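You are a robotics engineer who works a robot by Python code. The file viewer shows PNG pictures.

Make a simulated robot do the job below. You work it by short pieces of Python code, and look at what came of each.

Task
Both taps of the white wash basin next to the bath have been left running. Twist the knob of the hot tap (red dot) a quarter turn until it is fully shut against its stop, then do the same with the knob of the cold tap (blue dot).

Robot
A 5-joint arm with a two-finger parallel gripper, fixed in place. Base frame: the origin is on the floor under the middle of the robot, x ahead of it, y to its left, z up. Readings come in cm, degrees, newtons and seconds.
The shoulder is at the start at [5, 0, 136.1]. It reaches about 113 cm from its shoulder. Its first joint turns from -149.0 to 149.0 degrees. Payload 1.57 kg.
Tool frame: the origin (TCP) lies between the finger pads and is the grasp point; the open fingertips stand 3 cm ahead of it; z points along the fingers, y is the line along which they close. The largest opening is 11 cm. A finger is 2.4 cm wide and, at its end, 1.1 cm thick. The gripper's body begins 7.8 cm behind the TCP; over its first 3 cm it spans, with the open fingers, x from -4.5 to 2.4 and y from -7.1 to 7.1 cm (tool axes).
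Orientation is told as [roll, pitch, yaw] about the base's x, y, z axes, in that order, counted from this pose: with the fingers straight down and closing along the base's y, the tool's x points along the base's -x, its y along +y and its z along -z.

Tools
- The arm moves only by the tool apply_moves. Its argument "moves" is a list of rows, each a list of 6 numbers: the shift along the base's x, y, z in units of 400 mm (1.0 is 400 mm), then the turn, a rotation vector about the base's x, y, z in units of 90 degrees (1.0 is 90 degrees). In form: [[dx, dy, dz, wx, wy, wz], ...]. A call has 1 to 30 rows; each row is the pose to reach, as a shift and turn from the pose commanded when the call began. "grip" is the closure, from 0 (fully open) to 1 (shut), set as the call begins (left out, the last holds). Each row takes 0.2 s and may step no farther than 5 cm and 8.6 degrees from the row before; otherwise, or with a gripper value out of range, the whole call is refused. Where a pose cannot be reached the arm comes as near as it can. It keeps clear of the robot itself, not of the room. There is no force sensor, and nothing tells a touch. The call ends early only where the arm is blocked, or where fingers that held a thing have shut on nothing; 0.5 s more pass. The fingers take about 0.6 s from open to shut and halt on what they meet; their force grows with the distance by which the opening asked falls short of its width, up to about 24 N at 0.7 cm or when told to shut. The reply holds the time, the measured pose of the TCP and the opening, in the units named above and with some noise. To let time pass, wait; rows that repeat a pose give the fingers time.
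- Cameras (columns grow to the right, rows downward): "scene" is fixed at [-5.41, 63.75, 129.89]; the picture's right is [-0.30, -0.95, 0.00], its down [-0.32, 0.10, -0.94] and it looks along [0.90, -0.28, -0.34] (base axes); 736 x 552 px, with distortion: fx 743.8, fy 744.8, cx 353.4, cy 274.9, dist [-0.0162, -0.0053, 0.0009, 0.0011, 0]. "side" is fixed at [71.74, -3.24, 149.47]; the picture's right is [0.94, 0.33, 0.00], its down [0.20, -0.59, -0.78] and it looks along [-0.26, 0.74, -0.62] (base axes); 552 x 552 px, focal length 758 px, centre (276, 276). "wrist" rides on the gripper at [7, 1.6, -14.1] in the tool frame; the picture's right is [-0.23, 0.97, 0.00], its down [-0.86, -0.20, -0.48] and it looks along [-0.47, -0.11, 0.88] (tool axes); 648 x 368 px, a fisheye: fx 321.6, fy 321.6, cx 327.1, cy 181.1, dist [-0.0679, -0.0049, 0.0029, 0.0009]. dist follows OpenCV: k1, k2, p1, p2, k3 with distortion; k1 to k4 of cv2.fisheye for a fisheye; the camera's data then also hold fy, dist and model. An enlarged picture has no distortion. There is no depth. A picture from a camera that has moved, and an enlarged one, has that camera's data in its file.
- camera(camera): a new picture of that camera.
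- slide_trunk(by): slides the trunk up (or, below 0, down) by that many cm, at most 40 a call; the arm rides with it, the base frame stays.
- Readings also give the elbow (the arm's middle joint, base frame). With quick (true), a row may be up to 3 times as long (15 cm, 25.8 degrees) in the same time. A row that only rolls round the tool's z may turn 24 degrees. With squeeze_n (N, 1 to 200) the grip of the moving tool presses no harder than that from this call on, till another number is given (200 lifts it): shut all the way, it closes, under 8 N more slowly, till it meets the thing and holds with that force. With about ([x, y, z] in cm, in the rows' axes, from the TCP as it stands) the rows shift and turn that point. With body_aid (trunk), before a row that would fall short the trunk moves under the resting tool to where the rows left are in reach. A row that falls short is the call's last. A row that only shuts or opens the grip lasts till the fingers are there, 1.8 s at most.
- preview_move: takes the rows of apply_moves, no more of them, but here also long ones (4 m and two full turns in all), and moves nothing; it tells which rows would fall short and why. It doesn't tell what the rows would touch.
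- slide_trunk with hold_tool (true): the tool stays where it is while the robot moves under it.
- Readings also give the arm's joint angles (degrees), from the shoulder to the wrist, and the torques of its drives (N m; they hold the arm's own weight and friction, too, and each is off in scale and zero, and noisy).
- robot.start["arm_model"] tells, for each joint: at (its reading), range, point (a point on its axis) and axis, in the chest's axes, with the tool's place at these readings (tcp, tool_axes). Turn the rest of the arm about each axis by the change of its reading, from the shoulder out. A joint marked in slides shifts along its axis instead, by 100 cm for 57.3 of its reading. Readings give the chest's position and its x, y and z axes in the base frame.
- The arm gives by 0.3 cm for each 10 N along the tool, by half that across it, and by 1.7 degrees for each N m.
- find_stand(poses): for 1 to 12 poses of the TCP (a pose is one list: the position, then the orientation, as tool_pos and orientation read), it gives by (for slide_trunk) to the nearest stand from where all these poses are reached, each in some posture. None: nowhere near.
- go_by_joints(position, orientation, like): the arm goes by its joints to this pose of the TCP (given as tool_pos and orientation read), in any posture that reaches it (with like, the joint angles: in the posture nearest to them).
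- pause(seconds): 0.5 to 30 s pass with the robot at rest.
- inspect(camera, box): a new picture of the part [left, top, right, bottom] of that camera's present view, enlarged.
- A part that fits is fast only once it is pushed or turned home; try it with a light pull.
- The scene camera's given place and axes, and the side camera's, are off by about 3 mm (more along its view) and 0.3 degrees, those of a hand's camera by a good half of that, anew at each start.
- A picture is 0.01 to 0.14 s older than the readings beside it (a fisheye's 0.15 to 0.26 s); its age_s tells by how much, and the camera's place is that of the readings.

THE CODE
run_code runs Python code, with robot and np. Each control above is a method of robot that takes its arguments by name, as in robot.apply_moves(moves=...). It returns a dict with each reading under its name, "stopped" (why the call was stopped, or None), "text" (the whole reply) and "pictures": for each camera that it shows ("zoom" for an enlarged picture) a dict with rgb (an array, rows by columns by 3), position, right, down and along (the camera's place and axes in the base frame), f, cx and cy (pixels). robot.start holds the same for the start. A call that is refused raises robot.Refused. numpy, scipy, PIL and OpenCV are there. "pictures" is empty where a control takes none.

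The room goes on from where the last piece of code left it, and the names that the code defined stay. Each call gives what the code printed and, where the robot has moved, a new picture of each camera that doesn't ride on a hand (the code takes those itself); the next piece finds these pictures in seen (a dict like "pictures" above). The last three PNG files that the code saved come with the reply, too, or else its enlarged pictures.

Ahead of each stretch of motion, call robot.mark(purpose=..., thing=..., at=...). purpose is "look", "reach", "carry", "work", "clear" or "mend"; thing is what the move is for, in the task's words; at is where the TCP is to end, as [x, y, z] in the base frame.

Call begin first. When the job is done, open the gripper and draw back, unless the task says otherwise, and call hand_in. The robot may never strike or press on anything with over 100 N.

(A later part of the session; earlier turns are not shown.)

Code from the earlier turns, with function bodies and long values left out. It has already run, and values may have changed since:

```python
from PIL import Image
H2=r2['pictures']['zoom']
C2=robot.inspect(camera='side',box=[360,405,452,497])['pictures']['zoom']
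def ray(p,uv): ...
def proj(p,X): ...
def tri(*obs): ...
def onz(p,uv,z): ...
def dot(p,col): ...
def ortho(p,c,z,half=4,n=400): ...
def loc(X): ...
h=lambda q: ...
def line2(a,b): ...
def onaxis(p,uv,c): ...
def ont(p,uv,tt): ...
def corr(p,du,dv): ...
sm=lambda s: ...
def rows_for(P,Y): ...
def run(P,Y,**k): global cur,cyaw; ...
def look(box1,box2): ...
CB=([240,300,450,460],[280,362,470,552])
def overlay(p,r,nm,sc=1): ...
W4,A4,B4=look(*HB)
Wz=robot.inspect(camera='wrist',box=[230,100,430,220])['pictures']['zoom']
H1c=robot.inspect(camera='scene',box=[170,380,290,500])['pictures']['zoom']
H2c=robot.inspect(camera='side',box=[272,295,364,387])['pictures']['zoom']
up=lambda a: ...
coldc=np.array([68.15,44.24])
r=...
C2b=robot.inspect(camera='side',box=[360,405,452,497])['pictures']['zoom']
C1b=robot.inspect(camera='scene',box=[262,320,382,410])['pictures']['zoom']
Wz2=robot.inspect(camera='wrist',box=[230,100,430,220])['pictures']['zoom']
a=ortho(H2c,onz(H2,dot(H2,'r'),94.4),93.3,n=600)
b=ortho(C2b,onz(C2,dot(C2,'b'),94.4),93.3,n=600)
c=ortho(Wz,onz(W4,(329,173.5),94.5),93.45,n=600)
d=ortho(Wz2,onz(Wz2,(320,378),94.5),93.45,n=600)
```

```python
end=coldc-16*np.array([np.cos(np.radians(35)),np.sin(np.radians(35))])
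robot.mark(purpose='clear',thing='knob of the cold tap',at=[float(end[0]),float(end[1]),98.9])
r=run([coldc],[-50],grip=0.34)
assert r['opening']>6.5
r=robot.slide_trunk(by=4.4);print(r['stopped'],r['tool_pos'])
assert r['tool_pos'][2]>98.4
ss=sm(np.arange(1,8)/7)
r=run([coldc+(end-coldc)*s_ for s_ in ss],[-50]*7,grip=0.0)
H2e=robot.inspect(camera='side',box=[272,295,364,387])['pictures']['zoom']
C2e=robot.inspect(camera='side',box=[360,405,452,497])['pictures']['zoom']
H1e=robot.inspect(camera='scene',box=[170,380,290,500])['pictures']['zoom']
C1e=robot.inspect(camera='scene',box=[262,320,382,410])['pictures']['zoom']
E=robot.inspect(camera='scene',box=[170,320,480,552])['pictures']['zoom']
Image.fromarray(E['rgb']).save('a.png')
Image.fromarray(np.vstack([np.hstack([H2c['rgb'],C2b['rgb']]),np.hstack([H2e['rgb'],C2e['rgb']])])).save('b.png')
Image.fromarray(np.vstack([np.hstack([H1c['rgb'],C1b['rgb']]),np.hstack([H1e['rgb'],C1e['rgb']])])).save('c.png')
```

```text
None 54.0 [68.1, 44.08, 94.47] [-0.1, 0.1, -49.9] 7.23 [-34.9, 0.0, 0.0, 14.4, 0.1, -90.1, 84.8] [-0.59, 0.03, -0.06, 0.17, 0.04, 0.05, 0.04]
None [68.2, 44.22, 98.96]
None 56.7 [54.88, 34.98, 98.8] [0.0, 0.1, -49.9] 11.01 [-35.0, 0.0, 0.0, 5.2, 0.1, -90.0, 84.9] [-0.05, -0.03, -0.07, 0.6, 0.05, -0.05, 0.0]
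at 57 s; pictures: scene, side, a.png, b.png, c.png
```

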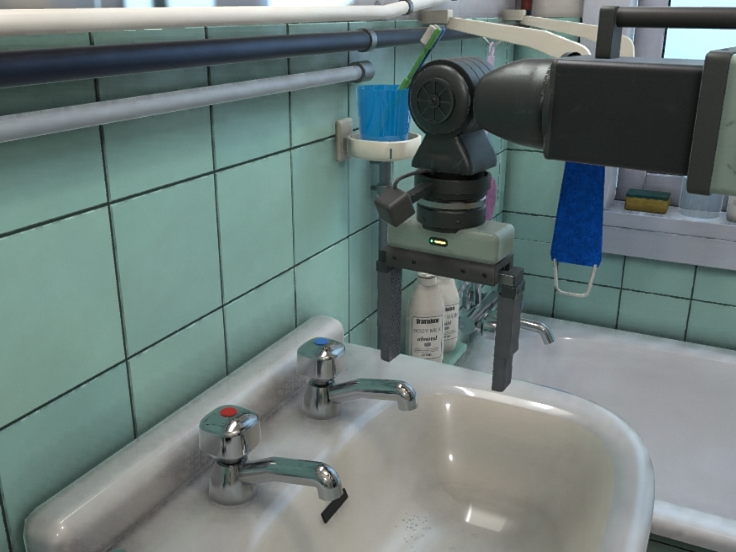

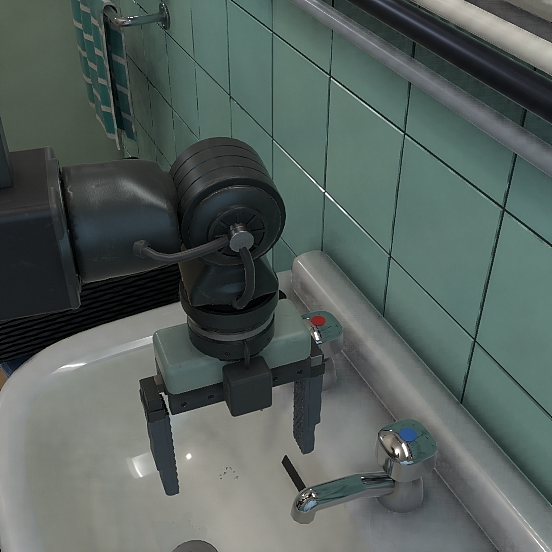

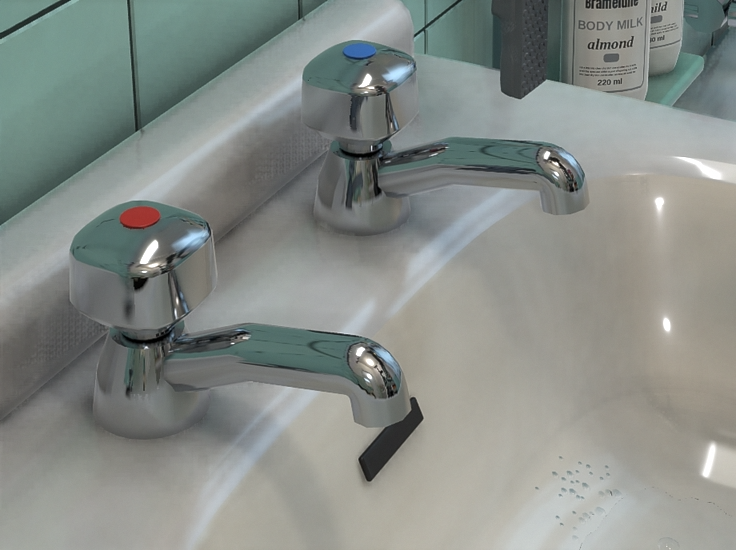

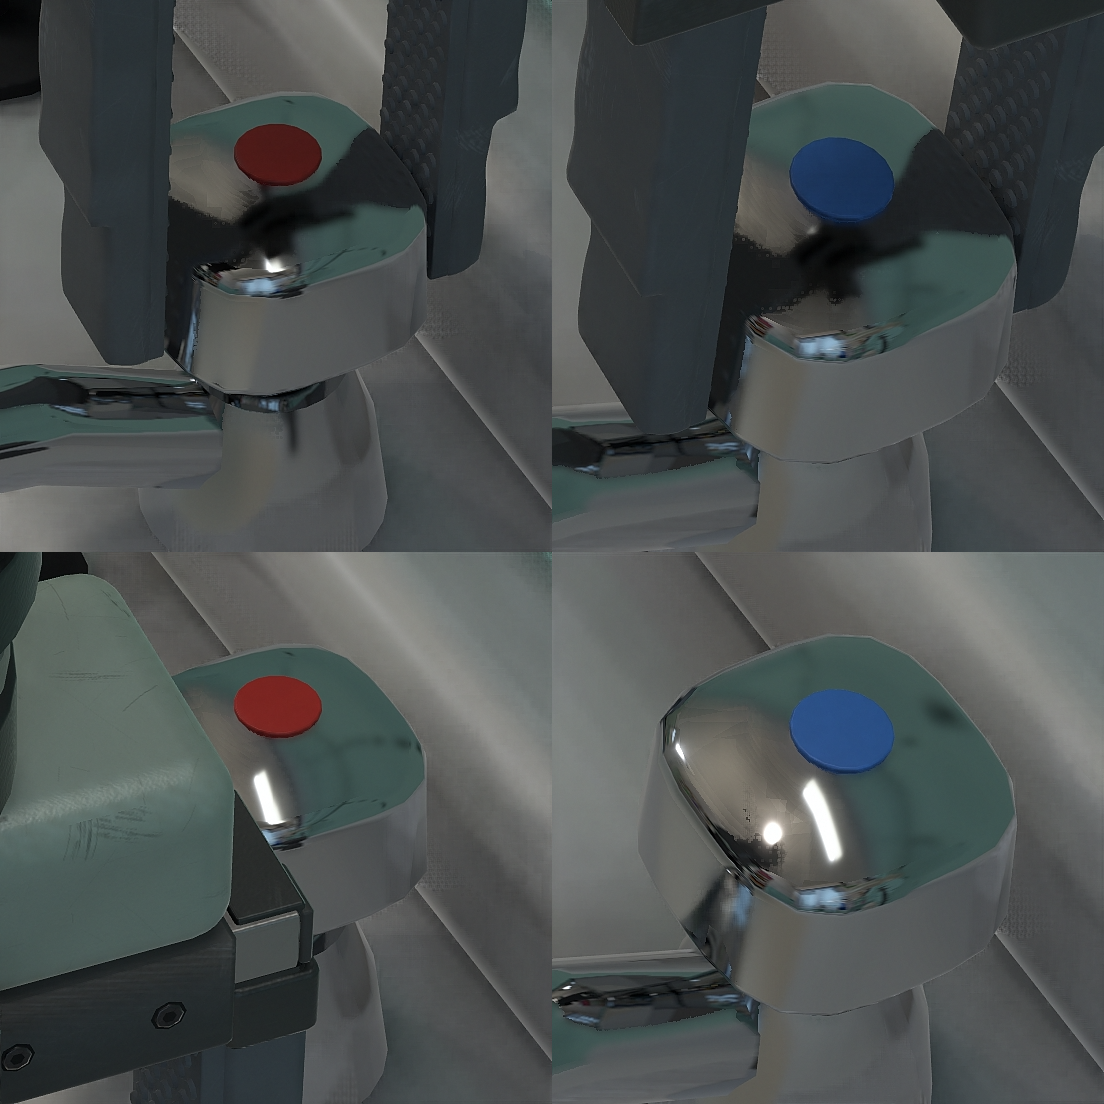

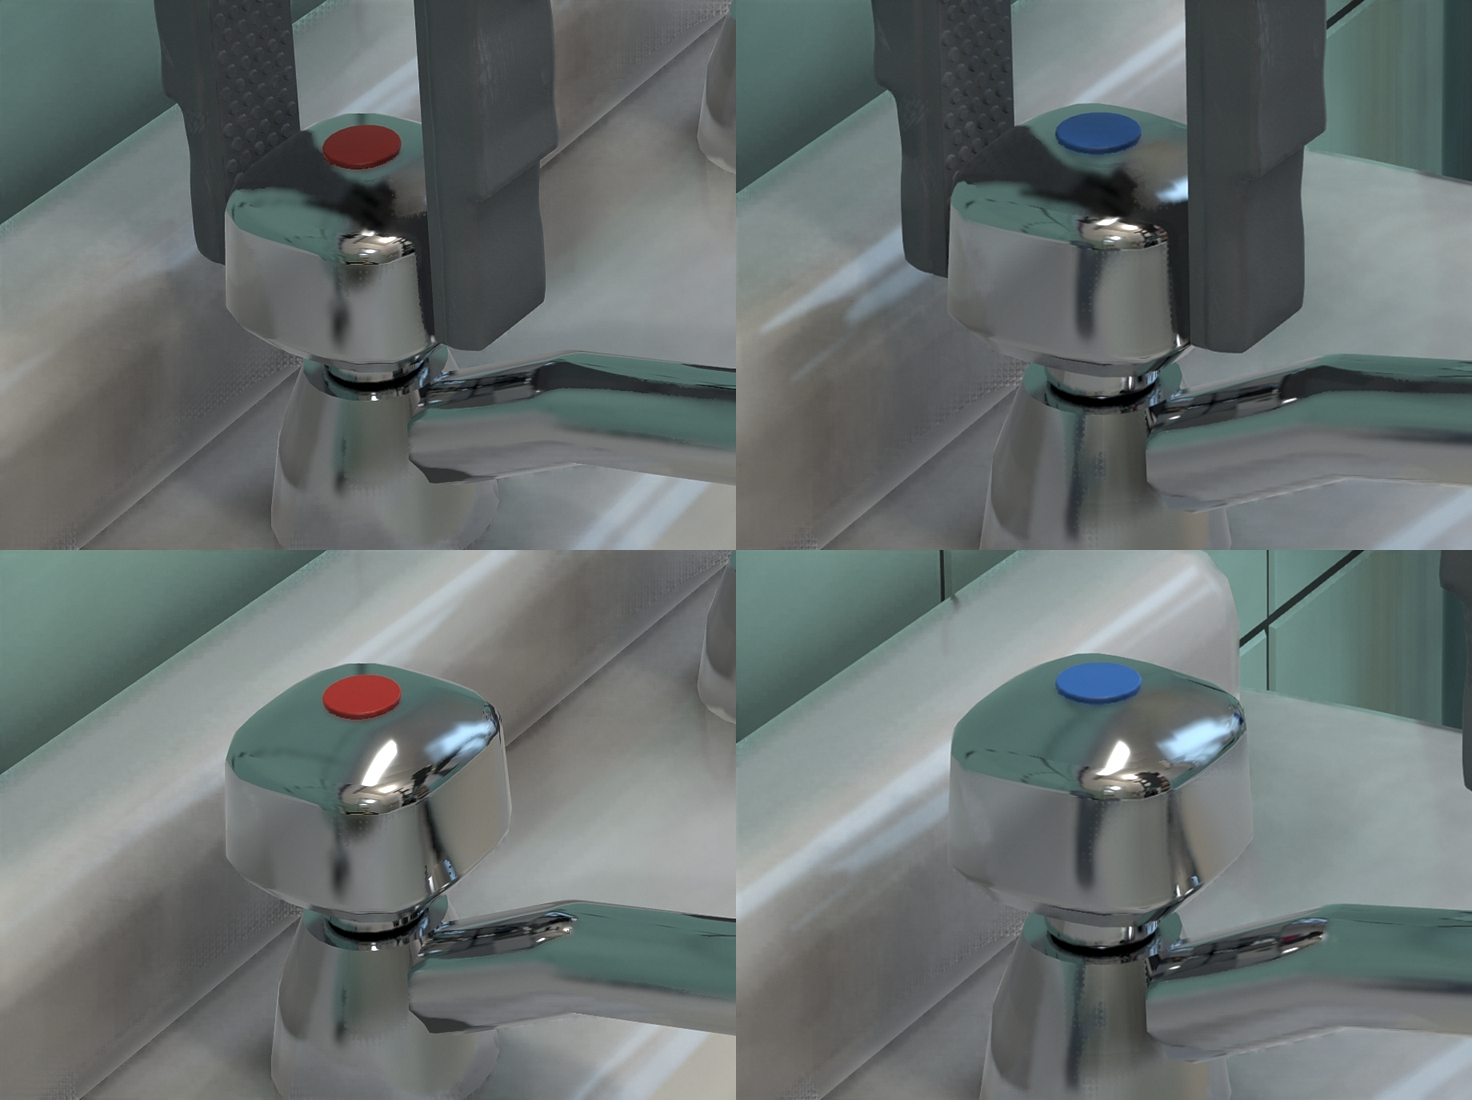

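Request:
hand_in()

```text
Handed in.
```

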